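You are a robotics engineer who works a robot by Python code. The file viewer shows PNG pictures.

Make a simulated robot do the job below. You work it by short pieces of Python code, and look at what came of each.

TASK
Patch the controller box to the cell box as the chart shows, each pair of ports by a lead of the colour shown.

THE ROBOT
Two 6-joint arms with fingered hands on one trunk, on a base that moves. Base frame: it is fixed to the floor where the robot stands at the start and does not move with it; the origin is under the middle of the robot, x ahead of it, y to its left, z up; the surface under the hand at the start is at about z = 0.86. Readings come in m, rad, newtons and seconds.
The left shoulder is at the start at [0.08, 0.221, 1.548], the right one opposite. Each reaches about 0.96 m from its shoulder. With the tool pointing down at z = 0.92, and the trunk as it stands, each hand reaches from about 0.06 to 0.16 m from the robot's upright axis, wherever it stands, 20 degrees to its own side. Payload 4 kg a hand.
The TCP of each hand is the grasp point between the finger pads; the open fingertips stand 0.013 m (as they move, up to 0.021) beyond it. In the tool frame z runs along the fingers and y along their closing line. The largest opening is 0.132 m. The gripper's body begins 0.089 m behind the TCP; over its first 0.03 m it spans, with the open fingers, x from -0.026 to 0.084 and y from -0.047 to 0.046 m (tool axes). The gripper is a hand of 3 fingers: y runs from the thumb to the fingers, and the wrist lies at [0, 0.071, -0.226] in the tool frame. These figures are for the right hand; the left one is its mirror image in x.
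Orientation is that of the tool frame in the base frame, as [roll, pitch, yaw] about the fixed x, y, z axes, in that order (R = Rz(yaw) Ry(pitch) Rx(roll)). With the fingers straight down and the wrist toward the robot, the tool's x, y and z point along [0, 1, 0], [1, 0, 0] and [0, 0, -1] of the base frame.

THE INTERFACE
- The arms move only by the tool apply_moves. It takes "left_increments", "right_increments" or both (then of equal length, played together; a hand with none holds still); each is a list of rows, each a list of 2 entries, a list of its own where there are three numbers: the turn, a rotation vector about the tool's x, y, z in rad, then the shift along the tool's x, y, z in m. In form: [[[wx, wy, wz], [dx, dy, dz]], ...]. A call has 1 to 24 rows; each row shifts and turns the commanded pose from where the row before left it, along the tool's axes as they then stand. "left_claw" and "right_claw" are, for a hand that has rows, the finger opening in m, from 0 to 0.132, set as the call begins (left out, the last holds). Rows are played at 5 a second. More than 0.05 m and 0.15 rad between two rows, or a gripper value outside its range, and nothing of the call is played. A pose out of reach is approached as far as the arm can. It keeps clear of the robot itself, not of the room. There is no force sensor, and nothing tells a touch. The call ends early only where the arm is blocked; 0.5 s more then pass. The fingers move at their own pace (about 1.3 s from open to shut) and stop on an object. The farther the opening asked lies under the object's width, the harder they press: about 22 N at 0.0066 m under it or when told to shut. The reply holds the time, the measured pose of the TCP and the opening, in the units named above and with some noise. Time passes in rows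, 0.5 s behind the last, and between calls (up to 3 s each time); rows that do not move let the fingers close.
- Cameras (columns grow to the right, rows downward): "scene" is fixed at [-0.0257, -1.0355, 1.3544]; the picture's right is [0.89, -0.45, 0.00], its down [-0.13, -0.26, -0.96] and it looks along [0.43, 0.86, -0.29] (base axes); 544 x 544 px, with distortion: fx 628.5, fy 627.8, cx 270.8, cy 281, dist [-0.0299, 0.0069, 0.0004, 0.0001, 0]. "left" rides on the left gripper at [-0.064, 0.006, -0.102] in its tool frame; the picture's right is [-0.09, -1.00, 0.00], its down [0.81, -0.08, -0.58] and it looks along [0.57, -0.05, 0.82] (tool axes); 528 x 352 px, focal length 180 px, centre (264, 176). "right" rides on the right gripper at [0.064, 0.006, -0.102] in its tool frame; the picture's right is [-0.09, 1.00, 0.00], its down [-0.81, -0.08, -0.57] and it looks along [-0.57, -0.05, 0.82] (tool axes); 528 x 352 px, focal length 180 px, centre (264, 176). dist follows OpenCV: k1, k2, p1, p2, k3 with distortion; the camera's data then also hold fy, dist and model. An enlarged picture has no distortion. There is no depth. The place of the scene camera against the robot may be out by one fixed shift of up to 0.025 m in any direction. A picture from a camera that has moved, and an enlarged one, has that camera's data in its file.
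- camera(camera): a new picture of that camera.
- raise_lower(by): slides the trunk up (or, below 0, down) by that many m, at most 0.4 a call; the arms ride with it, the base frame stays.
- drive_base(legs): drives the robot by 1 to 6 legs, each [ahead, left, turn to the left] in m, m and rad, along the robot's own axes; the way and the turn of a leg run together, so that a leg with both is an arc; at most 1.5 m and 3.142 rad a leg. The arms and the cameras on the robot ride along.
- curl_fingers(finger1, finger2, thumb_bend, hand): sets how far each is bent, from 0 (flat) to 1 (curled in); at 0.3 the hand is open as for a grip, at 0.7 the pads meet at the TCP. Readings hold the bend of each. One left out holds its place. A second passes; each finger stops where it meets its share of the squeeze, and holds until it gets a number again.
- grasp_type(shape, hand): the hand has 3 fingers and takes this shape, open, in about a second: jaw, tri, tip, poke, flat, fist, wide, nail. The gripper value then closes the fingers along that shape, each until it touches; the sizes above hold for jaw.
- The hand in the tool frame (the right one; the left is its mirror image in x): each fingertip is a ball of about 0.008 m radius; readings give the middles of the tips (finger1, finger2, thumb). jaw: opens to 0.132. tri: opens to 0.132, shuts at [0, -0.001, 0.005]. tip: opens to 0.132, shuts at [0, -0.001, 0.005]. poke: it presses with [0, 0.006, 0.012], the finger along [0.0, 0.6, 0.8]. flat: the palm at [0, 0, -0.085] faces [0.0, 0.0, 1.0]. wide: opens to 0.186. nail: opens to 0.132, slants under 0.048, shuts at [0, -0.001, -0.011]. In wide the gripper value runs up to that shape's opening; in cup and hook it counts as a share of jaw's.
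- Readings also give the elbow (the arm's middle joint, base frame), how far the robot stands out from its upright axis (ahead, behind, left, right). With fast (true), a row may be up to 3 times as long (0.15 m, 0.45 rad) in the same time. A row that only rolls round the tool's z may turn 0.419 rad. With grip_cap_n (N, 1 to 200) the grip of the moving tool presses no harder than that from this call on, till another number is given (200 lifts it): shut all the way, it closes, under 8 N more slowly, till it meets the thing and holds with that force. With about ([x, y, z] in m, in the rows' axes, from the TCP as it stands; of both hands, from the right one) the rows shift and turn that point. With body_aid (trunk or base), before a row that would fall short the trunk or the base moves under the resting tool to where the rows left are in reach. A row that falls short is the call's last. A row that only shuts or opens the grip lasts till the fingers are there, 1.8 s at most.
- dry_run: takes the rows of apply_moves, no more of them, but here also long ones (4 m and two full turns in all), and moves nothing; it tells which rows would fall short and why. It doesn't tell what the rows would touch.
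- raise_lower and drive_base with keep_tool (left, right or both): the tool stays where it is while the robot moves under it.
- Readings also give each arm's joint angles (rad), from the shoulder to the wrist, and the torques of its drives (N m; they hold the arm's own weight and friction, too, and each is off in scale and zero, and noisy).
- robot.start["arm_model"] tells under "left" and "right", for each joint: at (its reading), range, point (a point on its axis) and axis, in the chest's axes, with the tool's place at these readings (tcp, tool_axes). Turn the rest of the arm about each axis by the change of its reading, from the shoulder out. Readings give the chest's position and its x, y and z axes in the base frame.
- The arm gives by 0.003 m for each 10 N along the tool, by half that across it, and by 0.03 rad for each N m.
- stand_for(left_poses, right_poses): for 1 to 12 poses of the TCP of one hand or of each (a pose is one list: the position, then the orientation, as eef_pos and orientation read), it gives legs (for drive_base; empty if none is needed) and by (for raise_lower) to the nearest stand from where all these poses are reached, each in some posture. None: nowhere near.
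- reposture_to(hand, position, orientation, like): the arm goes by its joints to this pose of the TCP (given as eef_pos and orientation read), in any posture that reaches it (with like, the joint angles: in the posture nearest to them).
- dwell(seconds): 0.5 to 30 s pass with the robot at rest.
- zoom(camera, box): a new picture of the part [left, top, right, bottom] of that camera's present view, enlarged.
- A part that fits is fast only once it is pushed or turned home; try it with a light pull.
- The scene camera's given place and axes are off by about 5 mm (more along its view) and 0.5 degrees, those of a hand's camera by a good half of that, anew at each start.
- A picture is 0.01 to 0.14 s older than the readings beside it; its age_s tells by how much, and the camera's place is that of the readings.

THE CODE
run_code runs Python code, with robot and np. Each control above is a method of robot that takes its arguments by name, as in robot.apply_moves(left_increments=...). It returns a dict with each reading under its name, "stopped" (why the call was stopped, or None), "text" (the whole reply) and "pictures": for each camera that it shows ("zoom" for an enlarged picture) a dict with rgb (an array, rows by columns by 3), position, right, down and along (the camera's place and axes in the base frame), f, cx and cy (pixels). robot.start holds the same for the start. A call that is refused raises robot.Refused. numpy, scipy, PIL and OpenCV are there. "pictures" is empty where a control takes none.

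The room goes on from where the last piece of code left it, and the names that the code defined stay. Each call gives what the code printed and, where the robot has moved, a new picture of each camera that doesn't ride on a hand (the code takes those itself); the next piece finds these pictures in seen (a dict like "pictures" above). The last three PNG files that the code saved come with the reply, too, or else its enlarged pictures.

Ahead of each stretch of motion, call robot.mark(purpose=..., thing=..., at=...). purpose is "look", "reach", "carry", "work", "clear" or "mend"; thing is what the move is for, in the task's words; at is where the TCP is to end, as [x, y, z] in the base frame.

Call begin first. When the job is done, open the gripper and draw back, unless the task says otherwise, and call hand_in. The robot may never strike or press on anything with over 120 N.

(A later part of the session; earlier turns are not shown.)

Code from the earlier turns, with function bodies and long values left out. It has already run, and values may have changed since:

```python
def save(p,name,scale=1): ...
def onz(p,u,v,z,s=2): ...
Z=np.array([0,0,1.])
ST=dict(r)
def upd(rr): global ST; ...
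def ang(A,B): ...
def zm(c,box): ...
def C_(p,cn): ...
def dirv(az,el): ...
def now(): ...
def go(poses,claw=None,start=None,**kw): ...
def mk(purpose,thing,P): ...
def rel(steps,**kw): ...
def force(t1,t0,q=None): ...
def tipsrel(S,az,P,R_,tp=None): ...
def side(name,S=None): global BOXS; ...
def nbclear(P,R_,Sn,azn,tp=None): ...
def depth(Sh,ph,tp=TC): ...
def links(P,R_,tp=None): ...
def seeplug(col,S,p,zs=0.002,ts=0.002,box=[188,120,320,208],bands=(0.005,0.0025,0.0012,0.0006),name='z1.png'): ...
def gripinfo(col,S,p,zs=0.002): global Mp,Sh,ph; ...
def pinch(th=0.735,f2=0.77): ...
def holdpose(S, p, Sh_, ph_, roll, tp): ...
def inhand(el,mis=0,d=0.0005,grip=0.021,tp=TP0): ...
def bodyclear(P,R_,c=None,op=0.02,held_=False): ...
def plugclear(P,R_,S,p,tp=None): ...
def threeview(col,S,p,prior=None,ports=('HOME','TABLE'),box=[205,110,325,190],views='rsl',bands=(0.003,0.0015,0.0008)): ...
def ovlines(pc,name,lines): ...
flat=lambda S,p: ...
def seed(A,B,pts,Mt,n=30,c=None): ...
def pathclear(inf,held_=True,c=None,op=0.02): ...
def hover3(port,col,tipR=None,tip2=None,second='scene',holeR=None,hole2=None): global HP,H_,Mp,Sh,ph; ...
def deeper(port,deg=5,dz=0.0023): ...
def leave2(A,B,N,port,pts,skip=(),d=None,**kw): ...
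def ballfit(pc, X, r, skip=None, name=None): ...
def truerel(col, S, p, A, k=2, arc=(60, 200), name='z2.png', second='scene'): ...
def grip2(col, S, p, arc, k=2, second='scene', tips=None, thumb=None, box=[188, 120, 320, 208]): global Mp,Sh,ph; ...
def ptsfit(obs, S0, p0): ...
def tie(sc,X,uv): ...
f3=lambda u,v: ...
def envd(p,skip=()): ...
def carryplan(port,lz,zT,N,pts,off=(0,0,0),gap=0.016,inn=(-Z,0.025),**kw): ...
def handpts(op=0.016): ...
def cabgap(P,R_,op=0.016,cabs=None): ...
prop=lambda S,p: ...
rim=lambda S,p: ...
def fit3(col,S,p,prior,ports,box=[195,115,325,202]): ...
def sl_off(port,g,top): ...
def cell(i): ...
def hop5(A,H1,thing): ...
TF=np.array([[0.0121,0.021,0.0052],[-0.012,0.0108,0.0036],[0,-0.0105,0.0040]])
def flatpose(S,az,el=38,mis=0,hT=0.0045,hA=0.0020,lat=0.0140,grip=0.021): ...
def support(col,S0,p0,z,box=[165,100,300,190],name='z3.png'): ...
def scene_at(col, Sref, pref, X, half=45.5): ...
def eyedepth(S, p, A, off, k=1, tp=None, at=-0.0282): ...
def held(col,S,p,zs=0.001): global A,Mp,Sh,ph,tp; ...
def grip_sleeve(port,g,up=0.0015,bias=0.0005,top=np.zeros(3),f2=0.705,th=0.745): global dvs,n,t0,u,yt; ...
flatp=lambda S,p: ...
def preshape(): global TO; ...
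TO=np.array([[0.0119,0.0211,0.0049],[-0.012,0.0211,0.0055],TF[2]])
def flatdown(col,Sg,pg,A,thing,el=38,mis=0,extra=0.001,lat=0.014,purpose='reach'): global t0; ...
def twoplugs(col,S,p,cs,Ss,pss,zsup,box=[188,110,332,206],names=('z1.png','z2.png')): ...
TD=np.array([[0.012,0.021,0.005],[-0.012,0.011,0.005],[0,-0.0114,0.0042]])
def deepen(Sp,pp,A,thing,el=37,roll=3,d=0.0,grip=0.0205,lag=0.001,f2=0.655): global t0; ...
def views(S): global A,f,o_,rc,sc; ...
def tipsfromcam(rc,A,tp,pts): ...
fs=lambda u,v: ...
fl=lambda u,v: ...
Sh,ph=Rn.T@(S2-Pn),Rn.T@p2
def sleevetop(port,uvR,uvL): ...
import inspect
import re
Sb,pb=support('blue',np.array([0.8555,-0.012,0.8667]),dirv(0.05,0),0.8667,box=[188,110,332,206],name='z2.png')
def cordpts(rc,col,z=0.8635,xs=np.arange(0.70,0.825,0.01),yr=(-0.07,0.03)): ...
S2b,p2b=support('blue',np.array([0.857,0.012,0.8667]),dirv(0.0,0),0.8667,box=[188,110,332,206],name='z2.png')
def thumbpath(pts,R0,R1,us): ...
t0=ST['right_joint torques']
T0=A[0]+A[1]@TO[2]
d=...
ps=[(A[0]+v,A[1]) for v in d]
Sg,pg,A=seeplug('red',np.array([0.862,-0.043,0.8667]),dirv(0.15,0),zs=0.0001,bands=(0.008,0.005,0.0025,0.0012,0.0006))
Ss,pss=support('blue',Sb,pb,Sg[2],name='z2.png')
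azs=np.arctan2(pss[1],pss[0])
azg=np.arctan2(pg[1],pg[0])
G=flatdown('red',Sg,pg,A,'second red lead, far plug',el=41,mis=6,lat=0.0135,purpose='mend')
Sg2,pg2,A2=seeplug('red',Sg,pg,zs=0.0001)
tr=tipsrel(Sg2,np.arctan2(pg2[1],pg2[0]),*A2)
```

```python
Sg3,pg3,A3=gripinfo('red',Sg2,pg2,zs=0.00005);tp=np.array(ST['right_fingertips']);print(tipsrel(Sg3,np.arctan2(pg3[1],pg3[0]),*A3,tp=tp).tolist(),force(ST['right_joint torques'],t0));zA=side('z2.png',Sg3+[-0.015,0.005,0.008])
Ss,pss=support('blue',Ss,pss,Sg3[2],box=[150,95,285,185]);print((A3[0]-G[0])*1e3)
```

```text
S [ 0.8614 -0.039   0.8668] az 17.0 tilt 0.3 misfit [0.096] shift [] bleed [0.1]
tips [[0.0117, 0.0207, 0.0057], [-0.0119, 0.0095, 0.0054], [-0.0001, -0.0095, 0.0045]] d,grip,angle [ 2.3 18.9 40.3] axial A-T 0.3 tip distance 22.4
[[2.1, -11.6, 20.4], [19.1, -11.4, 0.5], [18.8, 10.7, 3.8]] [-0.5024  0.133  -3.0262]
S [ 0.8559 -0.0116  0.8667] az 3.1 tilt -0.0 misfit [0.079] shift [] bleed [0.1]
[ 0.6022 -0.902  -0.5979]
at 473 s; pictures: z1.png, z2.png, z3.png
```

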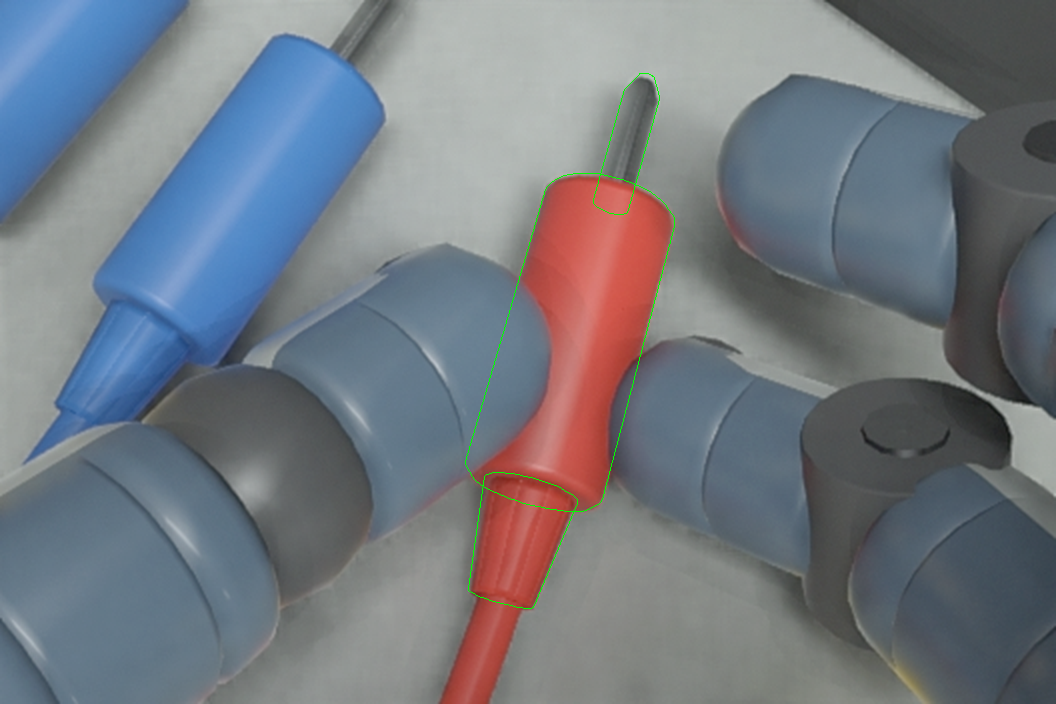

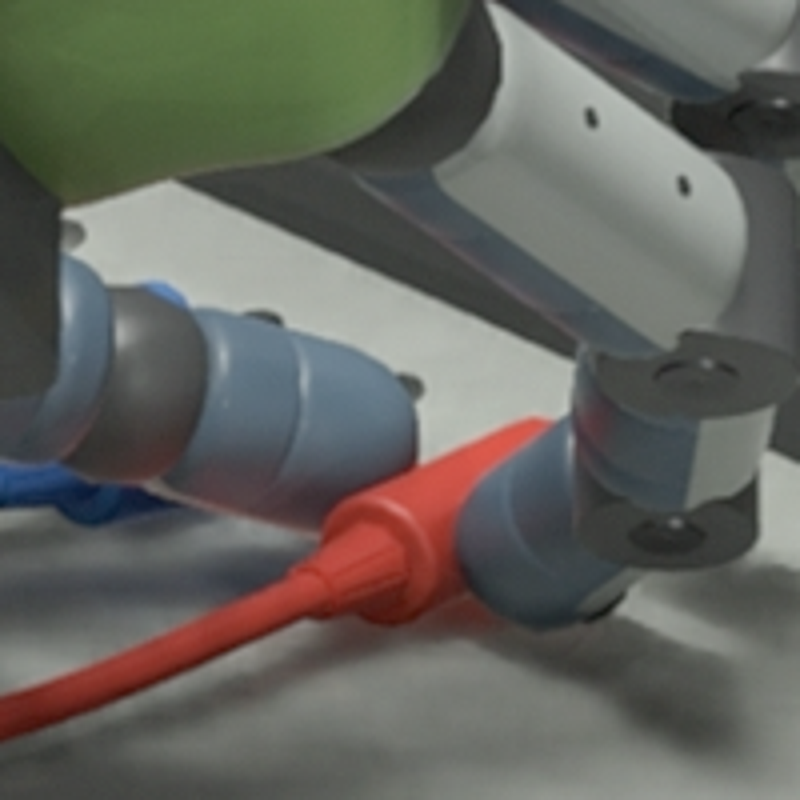

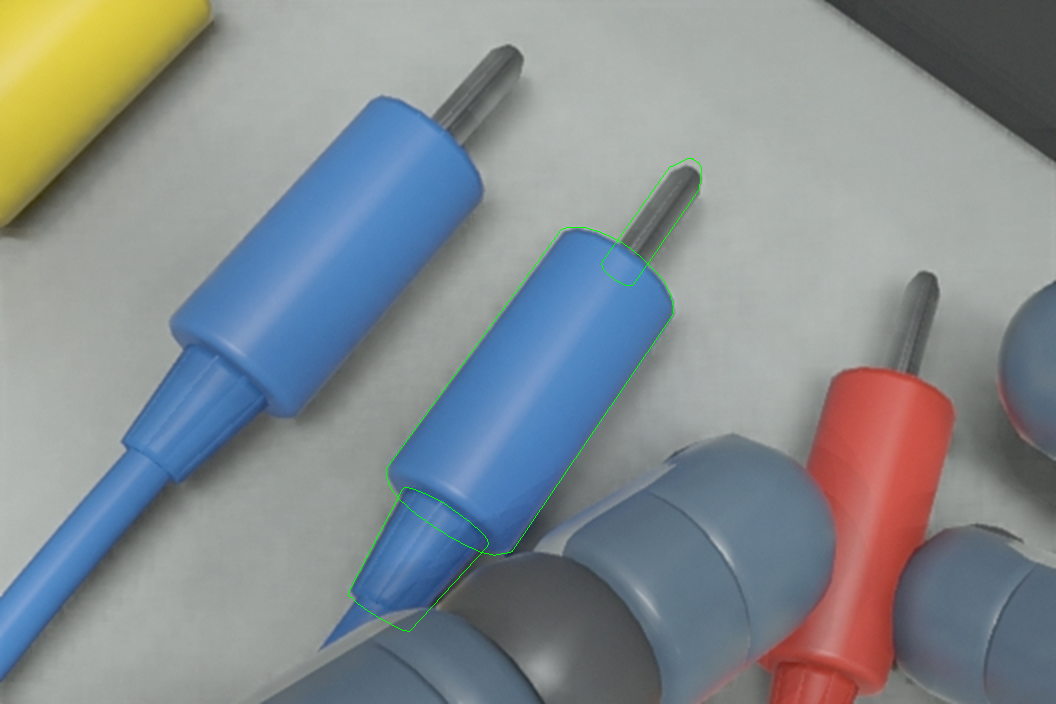

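```python
pt_=dirv(np.radians(17),0);St=Ss-pss*0.018+pt_*0.020+[0,0,0.012];a,b=inhand(37,0,d=0,grip=0.0205,tp=TD);Gf=holdpose(St,pt_,a,b,5,TD)
print(nbclear(*Gf,S2b+[0,0.0003,0],0.0,tp=TD),nbclear(*Gf,Ss,azs,tp=TD),bodyclear(*Gf))
H1=holdpose(St+[0,0.0008,0.0012],pt_,Sh,ph,8,tp);print(np.degrees(ang(H1[1],A3[1])))
hop5((A3[0]-[0,0,0.001],A3[1]),H1,'second red lead, far plug (onto the blue plug for a deeper grip)')
```

```text
[21.2, 0.4] [2.2, 3.3] ([0.12, 0.74, 0.0, 0.82, 0.83, -1.4, 0.34], 0.6, {'table': 10})
0.5095279260147111
t 474.7 err [-1.7839  1.1591  2.5584] mm [ 0.0034  0.0063 -0.0009] w 0.0189 cz 1.3325
[[0.0117, 0.0207, 0.0057], [-0.0126, 0.0017, 0.0021], [-0.0001, -0.0095, 0.0045]] tip distance 17.0
at 475 s; pictures: scene
```

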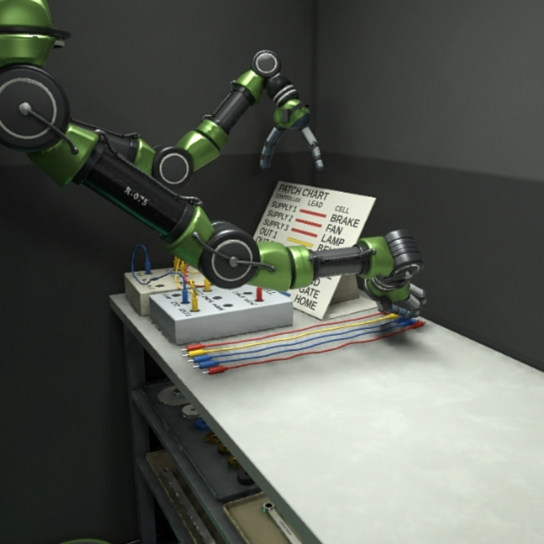

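```python
S6,p6,A=seeplug('red',St,pt_,zs=0.0003,ts=0.01,box=[188,110,332,206],name='z3.png');tp=np.array(ST['right_fingertips']);print(np.round(depth(A[1].T@(S6-A[0]),A[1].T@p6,tp),1),(S6-St)*1e3,(A[0]-H1[0])*1e3)
def cross_(S,p,Ss,pss,ts=(0,0.01,0.02,0.028)):
    lf=np.cross(Z,pss);print([np.round([-(e:=S-p*t-Ss)@pss*1e3,e@lf*1e3,e[2]*1e3],1).tolist() for t in ts])
cross_(S6,p6,Ss,pss);views(St-pt_*0.015)
```

```text
S [0.9807 1.2142 0.8787] az 87.7 tilt 0.0 misfit [None] shift [] bleed [0.5]
[ -97.6 1227.    73.1] [ 123.6957 1220.99      0.    ] [-1.2037  1.5313  2.238 ]
[[-191.9, 1217.2, 12.0], [-191.0, 1207.2, 12.0], [-190.0, 1197.2, 12.0], [-189.2, 1189.3, 12.0]]
at 475 s; pictures: z3.png, z1.png, z2.png
```

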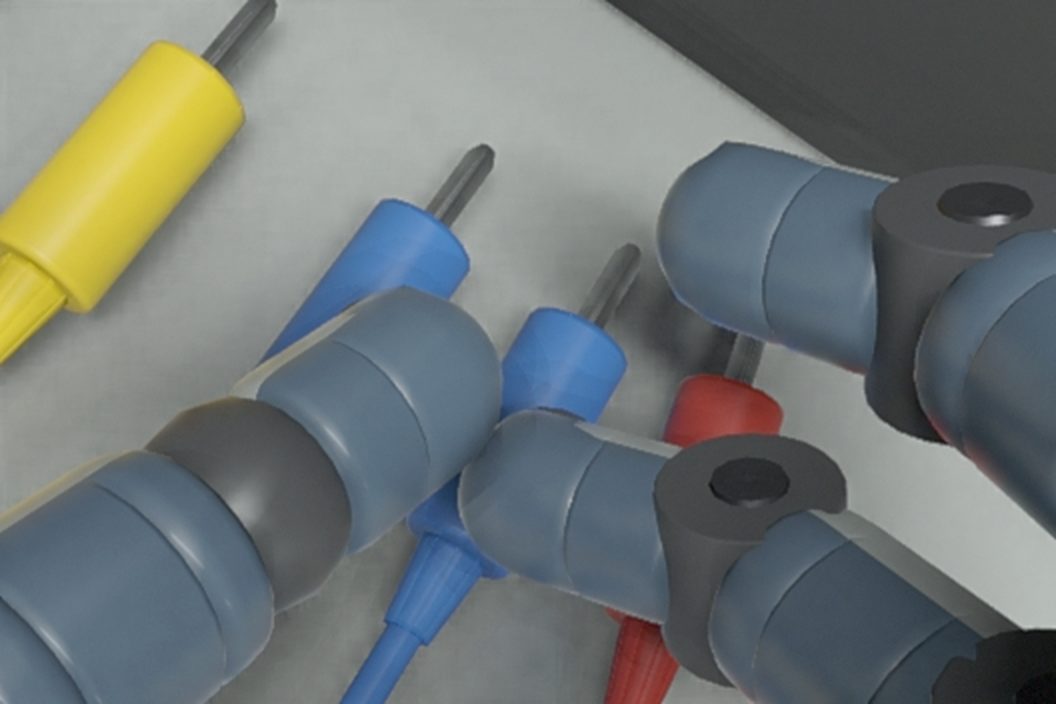

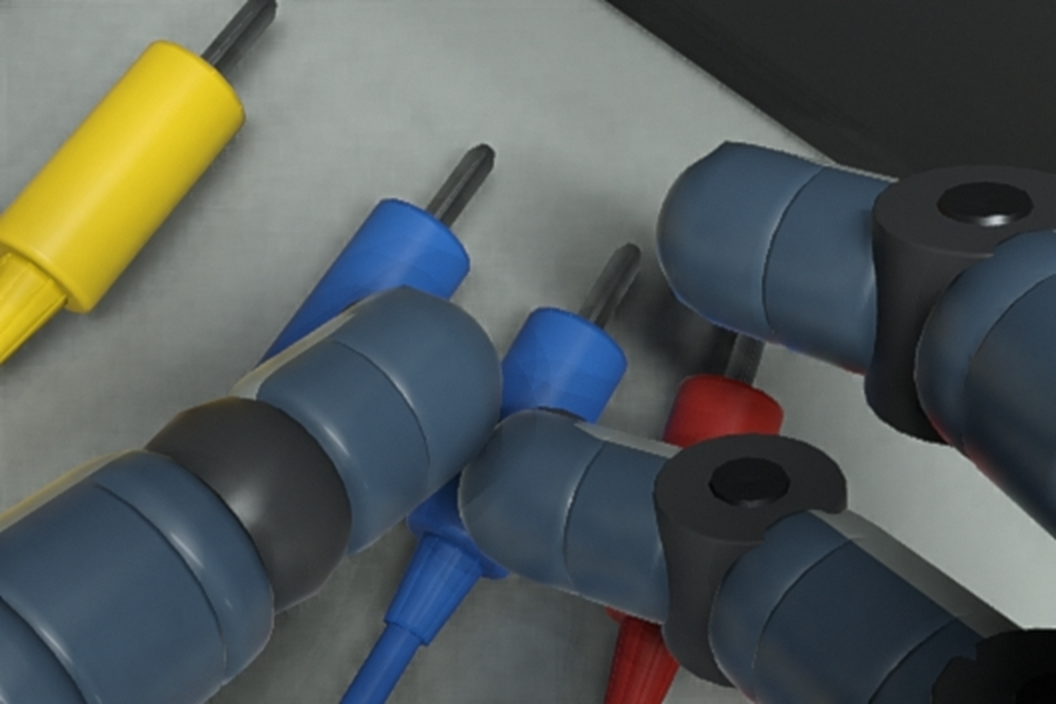

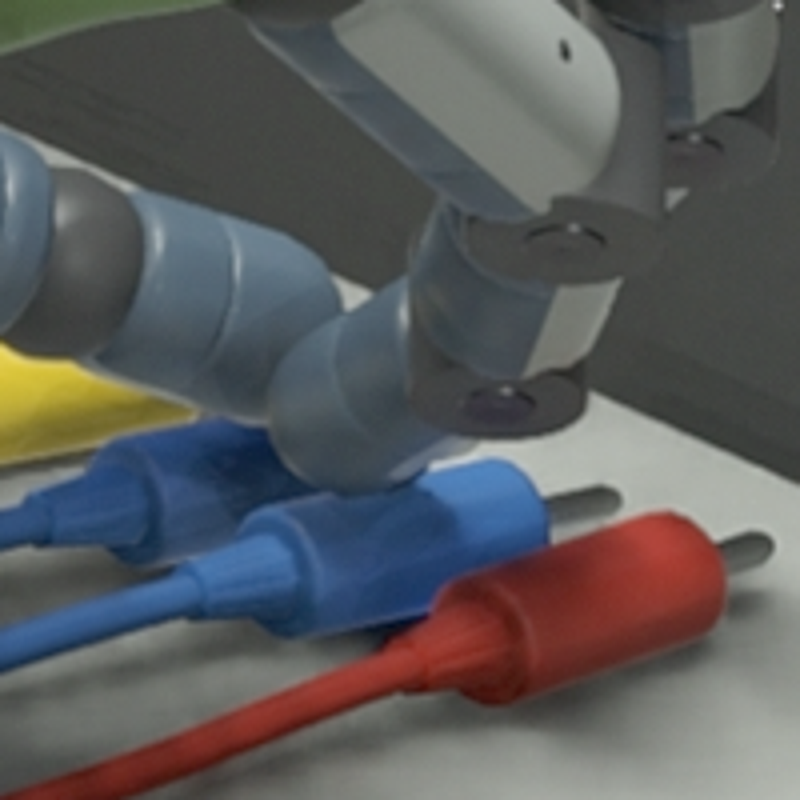

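```python
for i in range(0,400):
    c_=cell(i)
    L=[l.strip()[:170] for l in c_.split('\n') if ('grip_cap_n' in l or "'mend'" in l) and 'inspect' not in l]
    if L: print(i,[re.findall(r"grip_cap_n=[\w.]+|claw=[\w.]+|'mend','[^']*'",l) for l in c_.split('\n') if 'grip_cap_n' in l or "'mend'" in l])
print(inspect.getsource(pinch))
Sr,pr=support('red',np.array([0.858,-0.029,0.8667]),dirv(0.25,0),0.8667,box=[195,135,339,231],name='z1.png')
```

```text
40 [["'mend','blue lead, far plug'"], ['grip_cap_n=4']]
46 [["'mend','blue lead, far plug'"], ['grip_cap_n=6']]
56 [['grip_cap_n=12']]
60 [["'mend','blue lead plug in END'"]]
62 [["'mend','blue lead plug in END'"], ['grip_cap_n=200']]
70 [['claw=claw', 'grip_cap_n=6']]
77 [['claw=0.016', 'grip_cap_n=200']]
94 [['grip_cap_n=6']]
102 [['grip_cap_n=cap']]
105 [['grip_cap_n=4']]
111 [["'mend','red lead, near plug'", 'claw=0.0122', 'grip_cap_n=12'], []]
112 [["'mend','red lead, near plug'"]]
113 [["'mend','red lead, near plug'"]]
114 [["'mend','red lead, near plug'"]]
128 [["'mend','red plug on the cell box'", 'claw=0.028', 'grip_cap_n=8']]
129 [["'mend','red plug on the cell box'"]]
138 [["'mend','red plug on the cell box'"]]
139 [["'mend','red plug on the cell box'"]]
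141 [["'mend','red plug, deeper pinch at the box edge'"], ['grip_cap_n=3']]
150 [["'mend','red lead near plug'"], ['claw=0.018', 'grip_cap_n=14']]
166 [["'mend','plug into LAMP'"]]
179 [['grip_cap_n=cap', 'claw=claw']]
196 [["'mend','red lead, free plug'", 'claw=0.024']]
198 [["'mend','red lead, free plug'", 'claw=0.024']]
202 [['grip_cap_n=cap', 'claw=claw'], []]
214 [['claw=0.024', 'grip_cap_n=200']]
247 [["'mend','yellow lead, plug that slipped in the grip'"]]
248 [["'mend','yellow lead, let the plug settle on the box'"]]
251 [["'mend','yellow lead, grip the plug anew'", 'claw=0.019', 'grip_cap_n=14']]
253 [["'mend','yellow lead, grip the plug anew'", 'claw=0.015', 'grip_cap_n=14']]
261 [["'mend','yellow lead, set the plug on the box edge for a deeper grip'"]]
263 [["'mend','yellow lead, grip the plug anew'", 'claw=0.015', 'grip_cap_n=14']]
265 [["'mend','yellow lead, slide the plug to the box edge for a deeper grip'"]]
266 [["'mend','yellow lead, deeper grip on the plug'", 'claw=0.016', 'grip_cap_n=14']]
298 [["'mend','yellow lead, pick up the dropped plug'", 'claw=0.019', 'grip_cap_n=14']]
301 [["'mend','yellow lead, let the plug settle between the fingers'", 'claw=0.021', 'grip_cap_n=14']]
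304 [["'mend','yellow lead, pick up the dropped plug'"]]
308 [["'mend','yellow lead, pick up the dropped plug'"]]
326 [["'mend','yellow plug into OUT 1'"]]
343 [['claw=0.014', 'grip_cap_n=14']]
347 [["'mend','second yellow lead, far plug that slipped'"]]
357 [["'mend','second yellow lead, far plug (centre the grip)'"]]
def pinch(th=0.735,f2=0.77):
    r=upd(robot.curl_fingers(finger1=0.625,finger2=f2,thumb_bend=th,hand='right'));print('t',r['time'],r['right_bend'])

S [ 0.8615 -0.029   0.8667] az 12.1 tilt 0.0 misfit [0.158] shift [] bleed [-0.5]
at 475 s; pictures: z1.png
```

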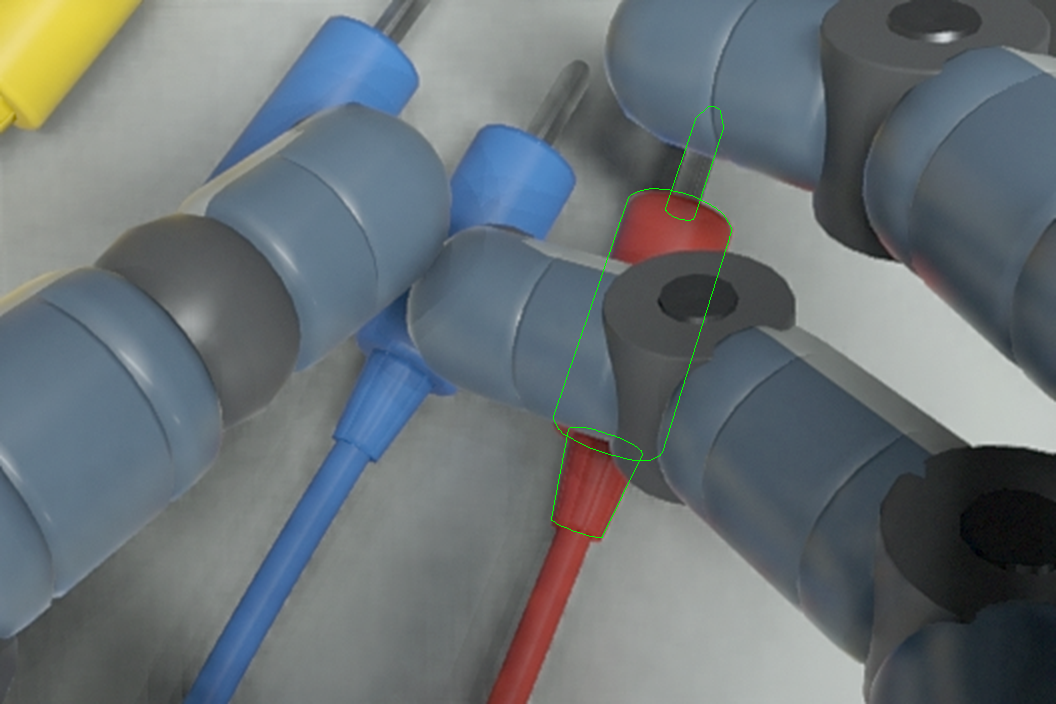

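```python
print(ST['right_bend'],ST['right_fingertips'],ST['right_gripper_width'])
TC2=np.array([[0.012,0.021,0.005],[-0.012,0.0165,0.005],[0,-0.0105,0.0043]])   # tips at the first touch on a plug
def flatpose2(S,az,el=41,mis=0,hT=0.0034,hA=0.0013,lat=0.0145,grip=0.0215):
    p=dirv(az,0);a,b=inhand(el,mis,d=0,grip=grip,tp=TF);G=None
    roll=np.degrees(np.arcsin((hT-hA)/np.linalg.norm(TC2[1]-TC2[2])))
    P,R_=holdpose(S,p,a,b,roll,TC2);t=tipsrel(S,az,P,R_,tp=TC2)/1e3
    return P+np.cross(Z,p)*(lat-t[2,1])+Z*(hT-t[2,2]),R_
S_=np.array([0.86,-0.04,0.8667])
for fp in(lambda:flatpose(S_,0.2,41,4,hT=0.0034,hA=0.0013),lambda:flatpose2(S_,0.2,41,4)):
    G=fp();print([tipsrel(S_,0.2,*G,tp=t_)[1:].tolist() for t_ in(TO,TC2,TF)],[round((pts[:,2].min()-r_-0.8607)*1e3,1) for pts,r_ in links(*G,TC2)],bodyclear(*G))
z_=zm('right',[170,130,330,290]);rc=C_(z_,'right');save(z_,'z3.png',2)
Ss,pss=support('blue',Ss,pss,0.8667,box=[188,110,332,206],name='z2.png')
```

```text
[0.62, 0.73, 0.69] [[0.0117, 0.0207, 0.0057], [-0.0126, 0.0017, 0.0021], [-0.0001, -0.0095, 0.0045]] 0.0189
[[[15.0, -18.4, 4.0], [21.9, 14.5, 3.4]], [[17.3, -15.0, 2.5], [22.2, 14.2, 3.6]], [[20.2, -9.9, 1.3], [21.9, 14.0, 3.4]]] [np.float64(0.8), np.float64(0.4)] ([0.17, 0.85, 0.0, 0.61, 0.83, -1.43, 0.25], 0.57, {'table': 0, 'back': 39})
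[[[15.5, -18.0, 2.7], [22.4, 14.8, 3.3]], [[17.8, -14.5, 1.4], [22.7, 14.5, 3.4]], [[20.7, -9.5, 0.3], [22.4, 14.4, 3.3]]] [np.float64(-0.3), np.float64(0.2)] ([0.18, 0.87, 0.0, 0.57, 0.86, -1.43, 0.23], 0.53, {'table': 0, 'back': 39})
S [ 0.8568 -0.0109  0.8668] az 2.3 tilt 0.0 misfit [0.127] shift [] bleed [-0.]
at 475 s; pictures: z3.png, z2.png
```

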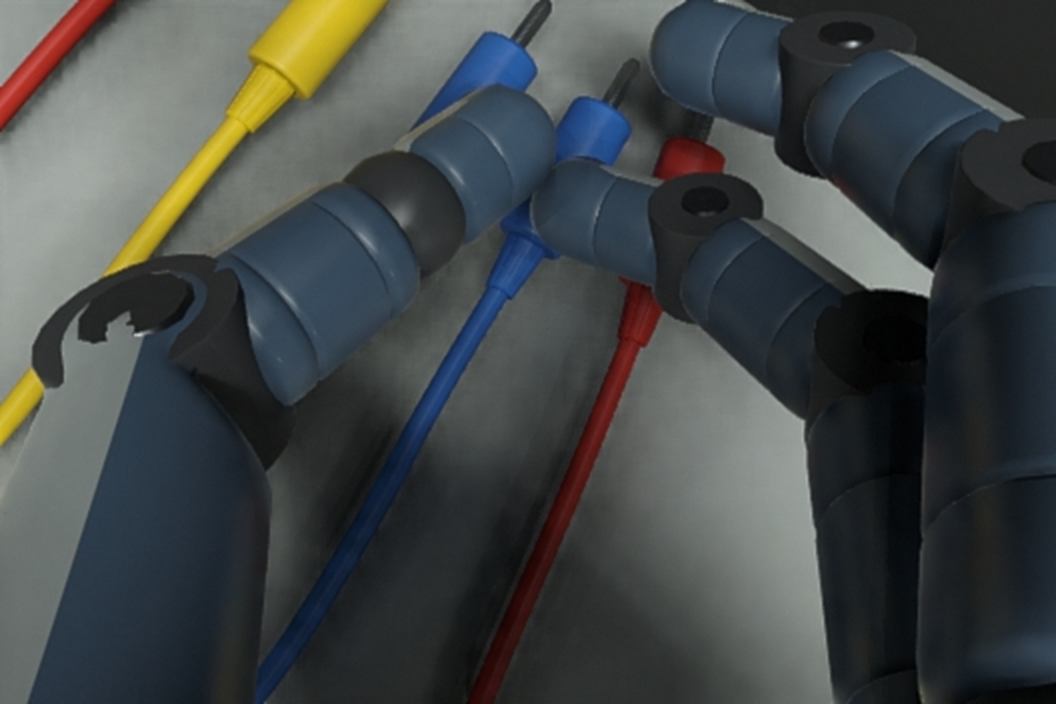

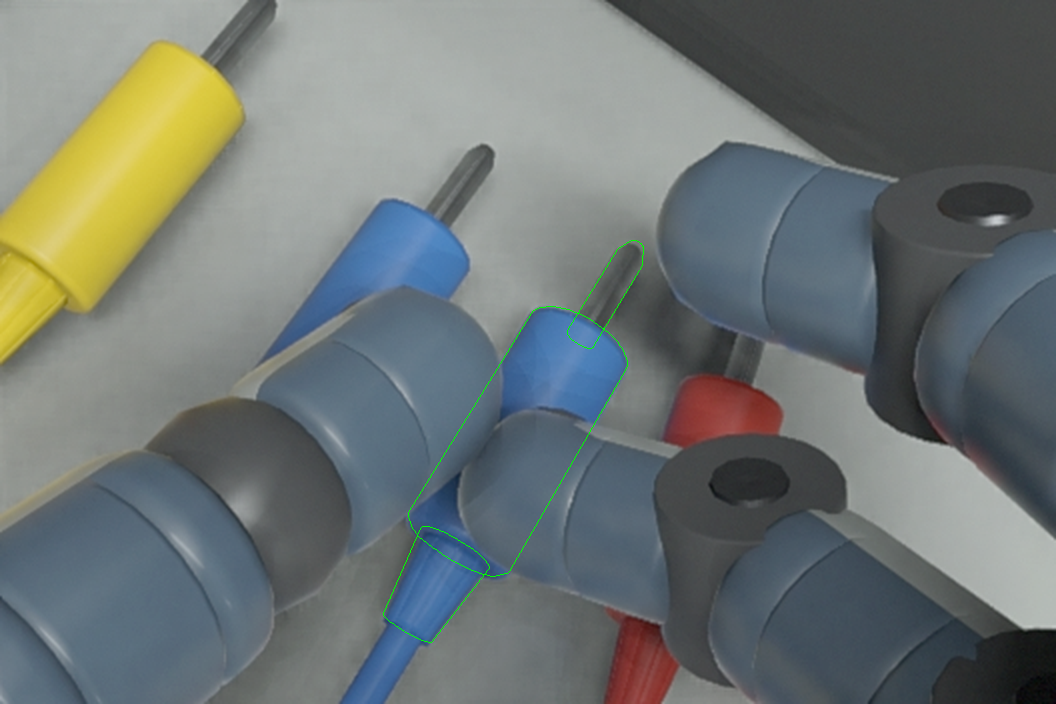

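```python
cb=np.array([onz(rc,*q,z) for q,z in zip([(497,300),(450,385),(400,480),(340,580)],(0.8665,0.866,0.865,0.864))])
cr=np.array([onz(rc,*q,z) for q,z in zip([(630,345),(607,410),(570,505),(530,600)],(0.8665,0.866,0.865,0.864))])
print(np.round(cb,4).tolist(),np.round(cr,4).tolist())
G=flatpose2(np.array([0.860,-0.039,0.8667]),np.radians(14),41,2);TG=G[0]+G[1]@TC2[2];print(TG,nbclear(*G,Ss,0.04))
A=now();print(A[0]+A[1]@TO[2])
yr=np.interp(0.815,cr[::-1,0],cr[::-1,1])
pts=[(0.830,-0.008,0.888),(0.819,-0.021,0.885),(0.815,yr+0.0115,0.878),(0.815,yr+0.010,0.8725),(0.816,yr+0.004,0.8718),(0.818,yr-0.0015,0.8718),(0.821,yr+0.0015,0.8718)]
ps=thumbpath(pts,A[1],G[1],[0.2,0.6,1,1,1,1,1]);print(yr,[nbclear(*p_,Ss,0.04)[1] for p_ in ps],[plugclear(*p_,Sr,pr,tp=TO) for p_ in ps])
```

```text
[[0.817, -0.0131, 0.8665], [0.801, -0.0143, 0.866], [0.7844, -0.0159, 0.865], [0.7675, -0.0166, 0.864]] [[0.8233, -0.0372, 0.8665], [0.8116, -0.0395, 0.866], [0.7952, -0.0423, 0.865], [0.7794, -0.0446, 0.864]]
[ 0.8349 -0.0304  0.8701] [35.8, 0.4]
[0.8343 0.0015 0.8857]
-0.03883092885359624 [6.4, 7.3, 6.0, 2.1, 5.8, 10.5, 8.0] [[8.9, 19.3], [11.4, 11.6], [12.3, 4.8], [11.9, 0.3], [17.7, -4.9], [23.1, -5.8], [19.9, -6.1]]
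at 475 s; pictures: 2010_zoom.png
```

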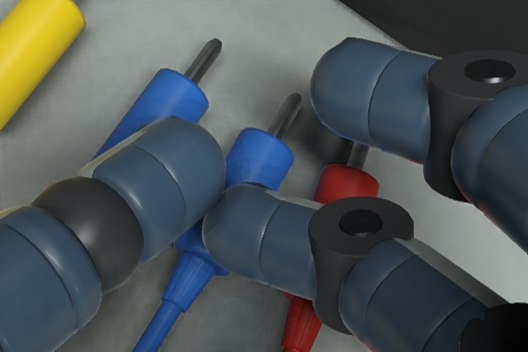

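```python
mk('mend','second red lead, far plug that slipped',G[0]);preshape();go(ps,start=A)
```

```text
[[0.0117, 0.0207, 0.0057], [-0.0116, 0.021, 0.0059], [0.0005, -0.0111, 0.004]]
t 477.6 err [-1.6469 -3.2192 -0.3616] mm [ 0.0016 -0.0006  0.0004] w 0.0191 cz 1.3325
at 478 s; pictures: scene
```

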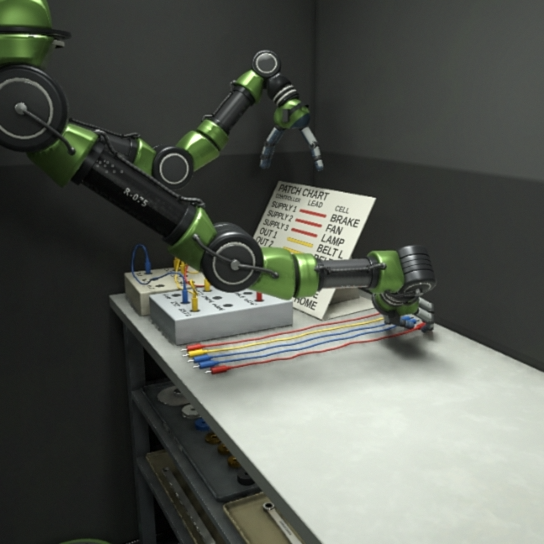

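```python
save(zm('right',[165,85,335,215]),'z3.png',2)
Sg,pg,A=seeplug('red',np.array([0.860,-0.039,0.8667]),dirv(0.25,0),zs=0.0001,box=[188,95,332,191],bands=(0.008,0.005,0.0025,0.0012,0.0006));azg=np.arctan2(pg[1],pg[0]);print(tipsrel(Sg,azg,*A).tolist())
for mis in(0,3,6):
    G=flatpose2(Sg,azg,41,mis);print(mis,nbclear(*G,Ss,0.04),bodyclear(*G),(G[0]-A[0])*1e3)
```

```text
S [ 0.8689 -0.0405  0.867 ] az 9.8 tilt 0.2 misfit [0.225] shift [] bleed [1.2]
[[26.6, -12.3, 20.7], [38.2, -23.5, 3.9], [47.4, 9.5, 5.6]]
0 [37.0, -3.1] ([0.16, 0.85, 0.0, 0.62, 0.85, -1.37, 0.34], 0.58, {'table': 1, 'back': 30}) [22.9852  9.5718 -1.7234]
3 [36.5, -2.3] ([0.17, 0.89, 0.0, 0.53, 0.86, -1.38, 0.26], 0.5, {'table': 1, 'back': 30}) [22.7628  9.6273 -1.723 ]
6 [36.1, -1.4] ([0.18, 0.95, 0.0, 0.4, 0.87, -1.38, 0.16], 0.37, {'table': 1, 'back': 30}) [22.5599  9.5726 -1.7234]
at 478 s; pictures: z3.png, z1.png
```

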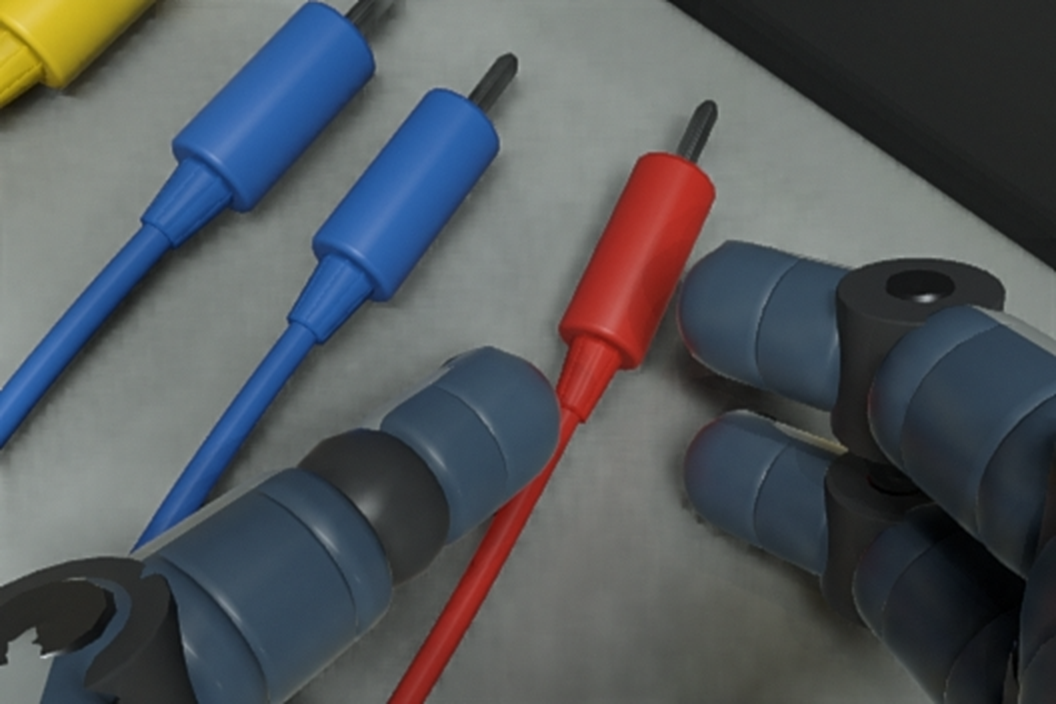

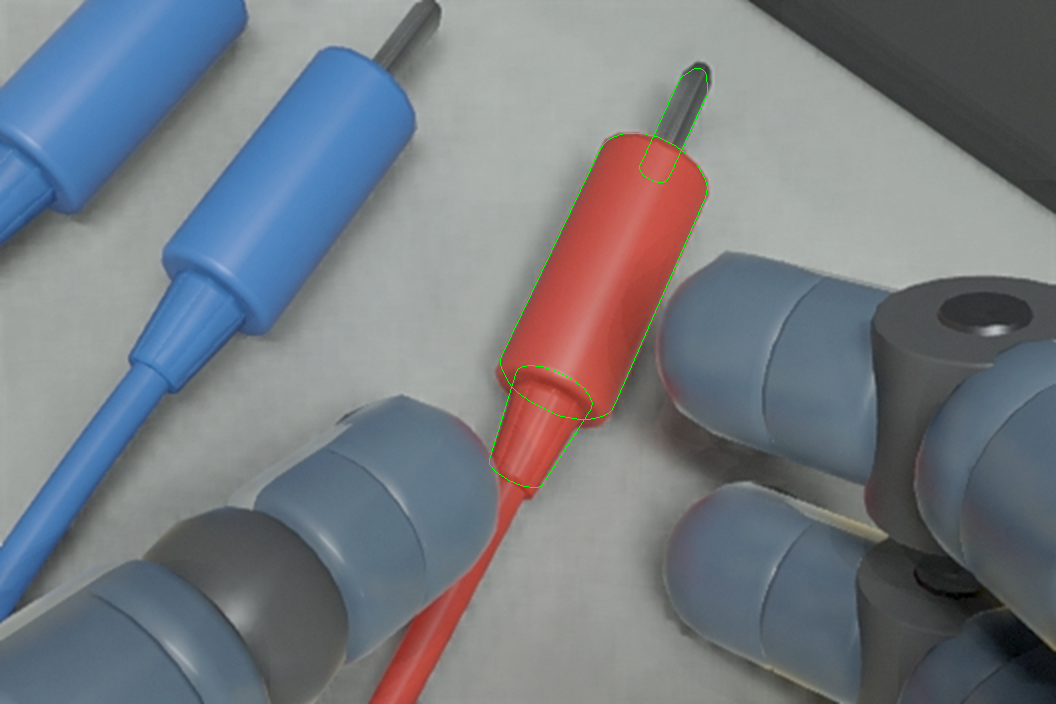

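```python
Sg=np.r_[Sg[:2]-[0.0005,0],0.8667];G=flatpose2(Sg,azg,41,5,lat=0.0135);left_=np.cross(Z,dirv(azg,0));o=np.array([-0.0005,-0.0012,0])
T0=A[0]+A[1]@TO[2];TG=G[0]+G[1]@TC2[2]
pts=[T0+left_*0.003+Z*0.003,T0*0.6+TG*0.4+left_*0.003+Z*0.007,TG+o+Z*0.007-dirv(azg,0)*0.003,TG+o+Z*0.003,TG+o-Z*0.0025]
ps=thumbpath(pts,A[1],G[1],[0.15,0.6,1,1,1]);t0=ST['right_joint torques'];mk('mend','second red lead, far plug',G[0]);go(ps,start=A);print(force(ST['right_joint torques'],t0))
```

```text
t 479.2 err [-1.0435  1.1767  3.2664] mm [-0.0015 -0.0075  0.0079] w 0.0187 cz 1.3316
[-0.9577 -2.048  -5.7359]
at 479 s; pictures: scene
```

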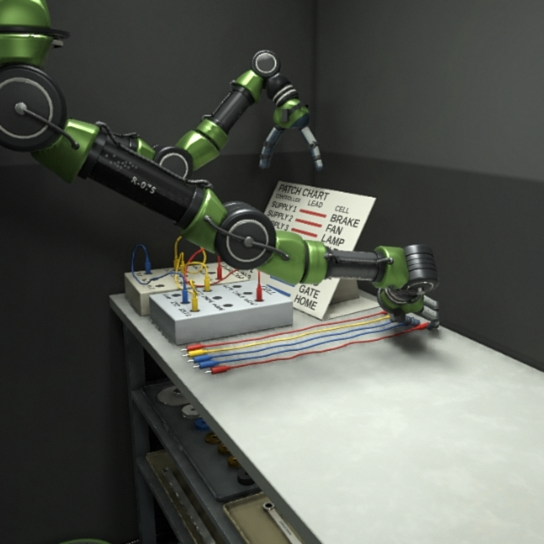

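```python
Sg2,pg2,A2=seeplug('red',Sg,pg,zs=0.00005);az2=np.arctan2(pg2[1],pg2[0]);print(tipsrel(Sg2,az2,*A2,tp=ST['right_fingertips']).tolist(),tipsrel(Sg2,az2,*A2,tp=TC2).tolist(),ST['right_fingertips'],force(ST['right_joint torques'],t0));zA=side('z2.png',Sg+[-0.015,0.005,0.008])
```

```text
S [ 0.868  -0.0448  0.8667] az 7.2 tilt 0.3 misfit [0.168] shift [] bleed [0.9]
[[1.9, -5.1, 19.5], [13.8, -17.0, 2.5], [22.9, 15.5, 4.0]] [[2.2, -5.3, 20.2], [16.0, -13.2, 1.6], [22.8, 15.5, 3.6]] [[0.0117, 0.0207, 0.0057], [-0.0122, 0.0209, 0.0053], [0.0003, -0.0104, 0.004]] [-0.9577 -2.048  -5.7359]
at 479 s; pictures: z1.png, z2.png
```

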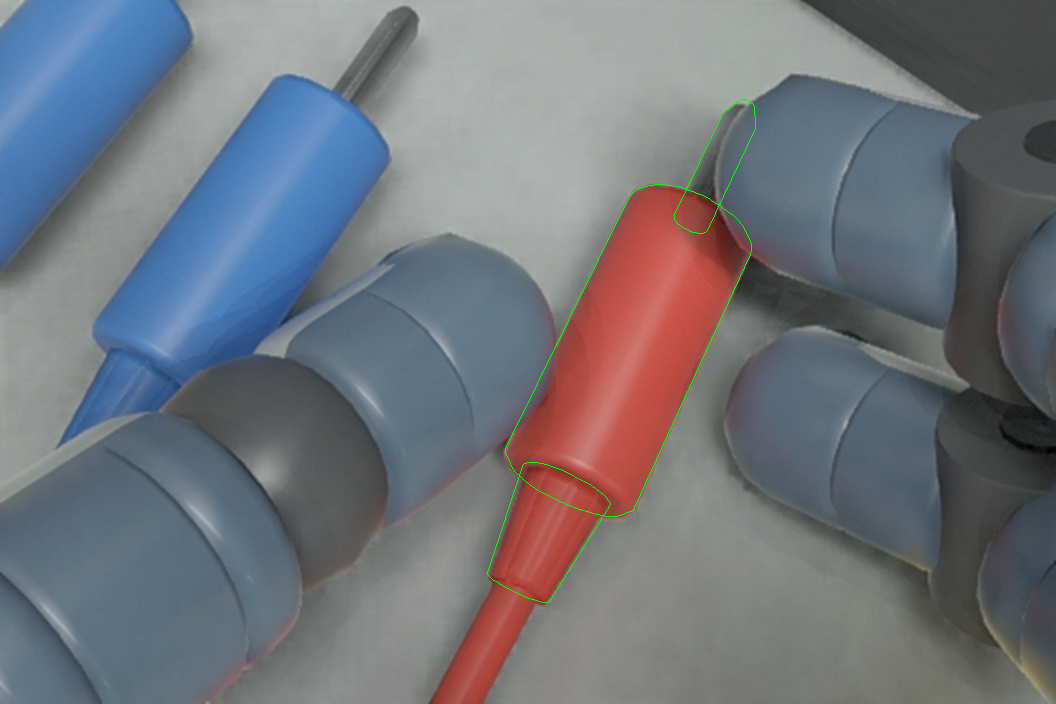

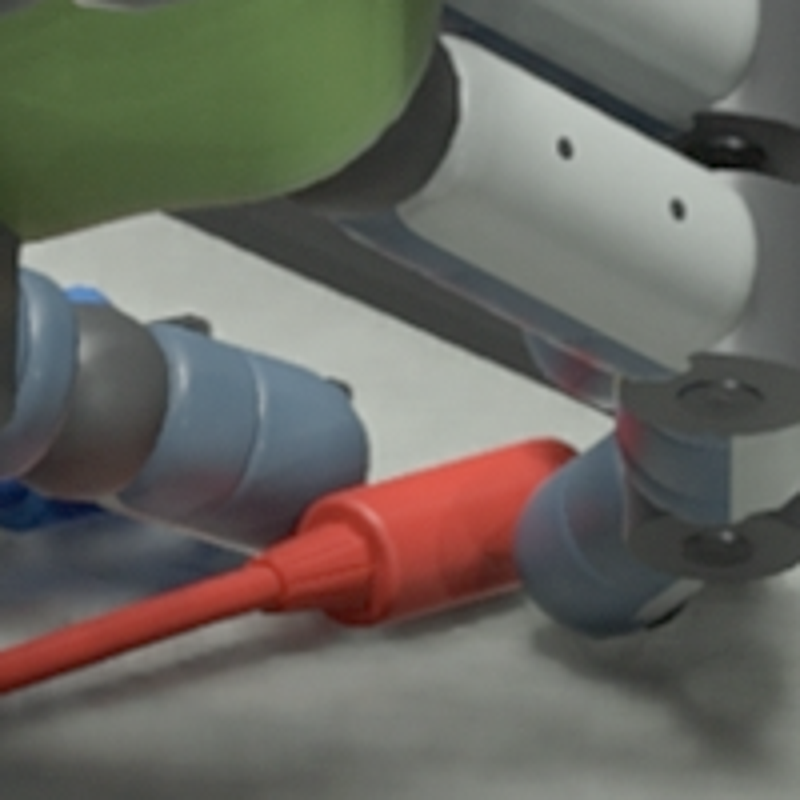

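```python
r=upd(robot.curl_fingers(finger2=0.705,hand='right'));print(r['right_bend'],r['right_fingertips'])
```

```text
[0.62, 0.65, 0.7] [[0.0117, 0.0207, 0.0057], [-0.0113, 0.015, 0.0081], [0.0009, -0.0114, 0.0053]]
at 481 s; pictures: scene
```

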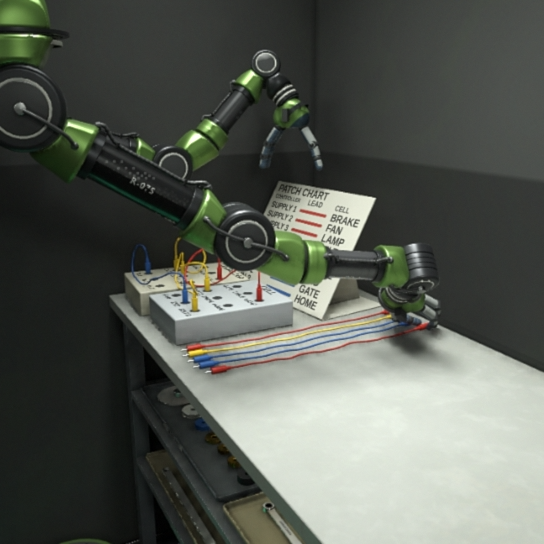

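```python
Sg3,pg3,A3=gripinfo('red',Sg2,pg2,zs=0.00005);tp=np.array(ST['right_fingertips']);print(tipsrel(Sg3,np.arctan2(pg3[1],pg3[0]),*A3,tp=tp).tolist(),force(ST['right_joint torques'],t0));zA=side('z2.png')
Ss,pss=support('blue',Ss,pss,Sg3[2],box=[150,95,285,185]);print((A3[0]-G[0])*1e3)
```

```text
S [ 0.8655 -0.0441  0.8667] az 8.7 tilt 0.3 misfit [0.127] shift [] bleed [-0.1]
tips [[0.0117, 0.0207, 0.0057], [-0.0113, 0.015, 0.0081], [0.0009, -0.0114, 0.0053]] d,grip,angle [ 2.3 15.8 41.2] axial A-T -7.2 tip distance 29.2
[[0.1, -7.8, 20.4], [12.2, -13.4, 0.7], [19.5, 14.7, 4.0]] [-0.7227  3.3606 -9.7566]
S [ 0.8542 -0.0116  0.8666] az 3.1 tilt -0.0 misfit [0.09] shift [] bleed [0.2]
[-0.1496 -2.8861  0.8842]
at 481 s; pictures: z1.png, z2.png, z3.png
```

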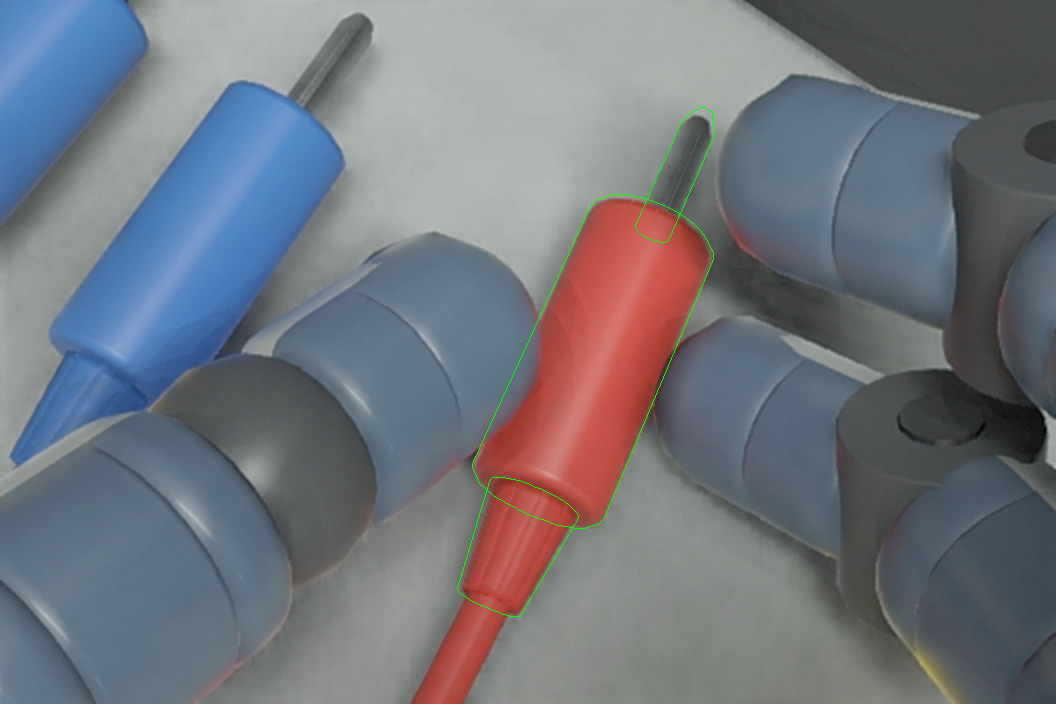

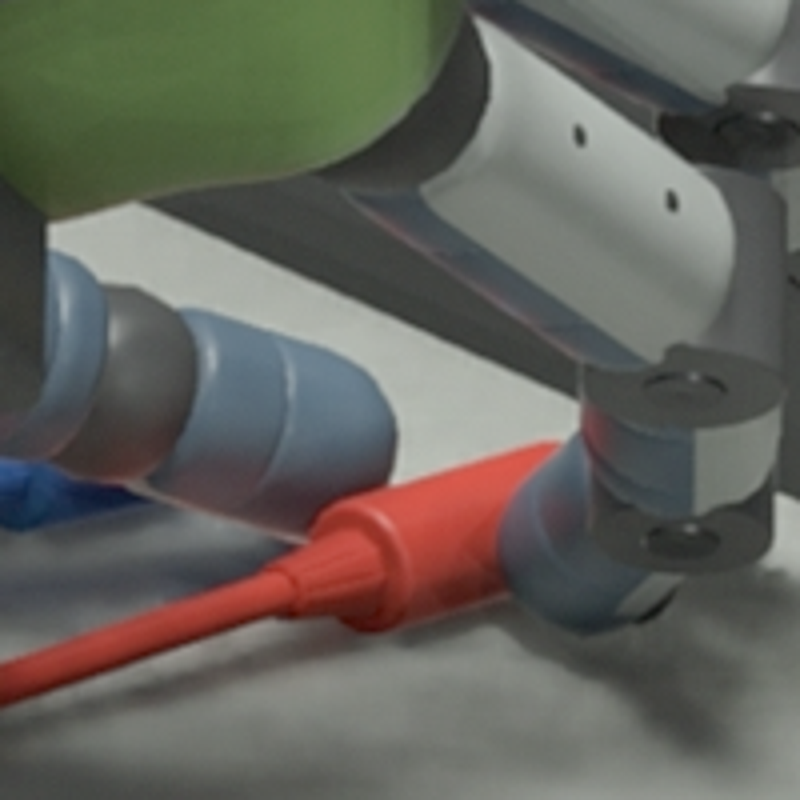

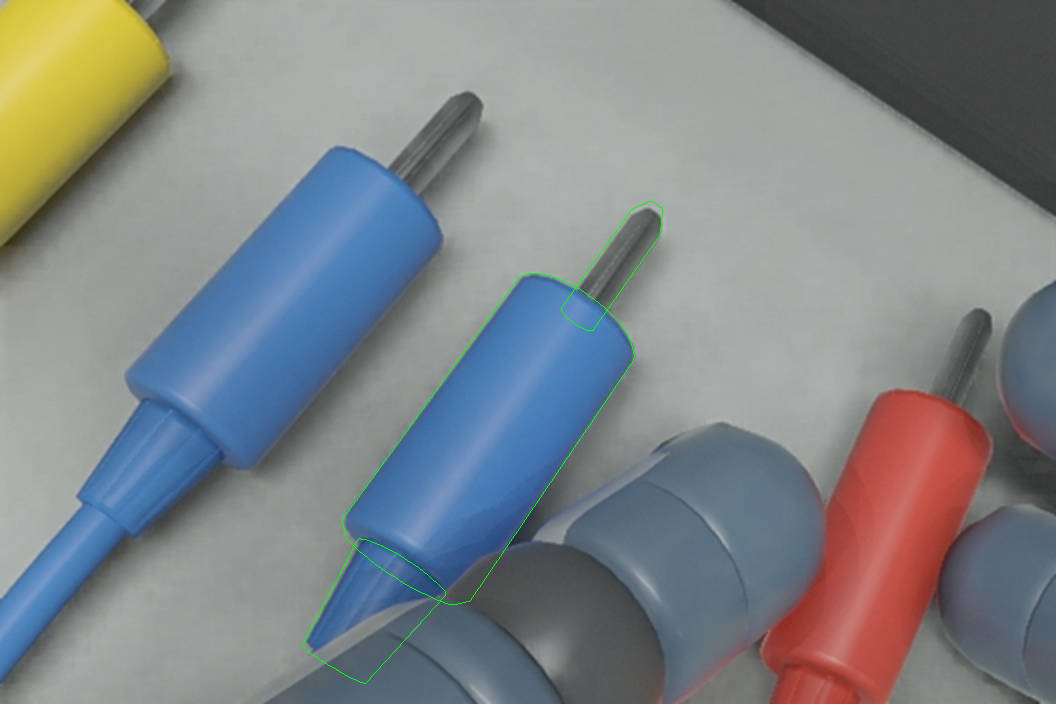

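```python
mk('carry','second red lead, far plug',now()[0]+Z*0.001);rel([Z*0.0012,Z*0.0012,Z*0.0008]);print(force(ST['right_joint torques'],t0))
```

```text
t 481.5 None moved [ 0.7323 -0.5025  1.2828] asked [0.  0.  3.2] [[0.0117, 0.0207, 0.0057], [-0.0122, 0.0134, 0.0085], [0.0004, -0.0112, 0.0036]] [0.62, 0.65, 0.69] [-1.1, 16.58, -1.2, 3.8, 0.17, -0.65, 0.42]
[-2.0777  2.5922 -5.74  ]
at 481 s; pictures: scene, 2026_zoom.png, 2027_zoom.png, 2029_zoom.png
```

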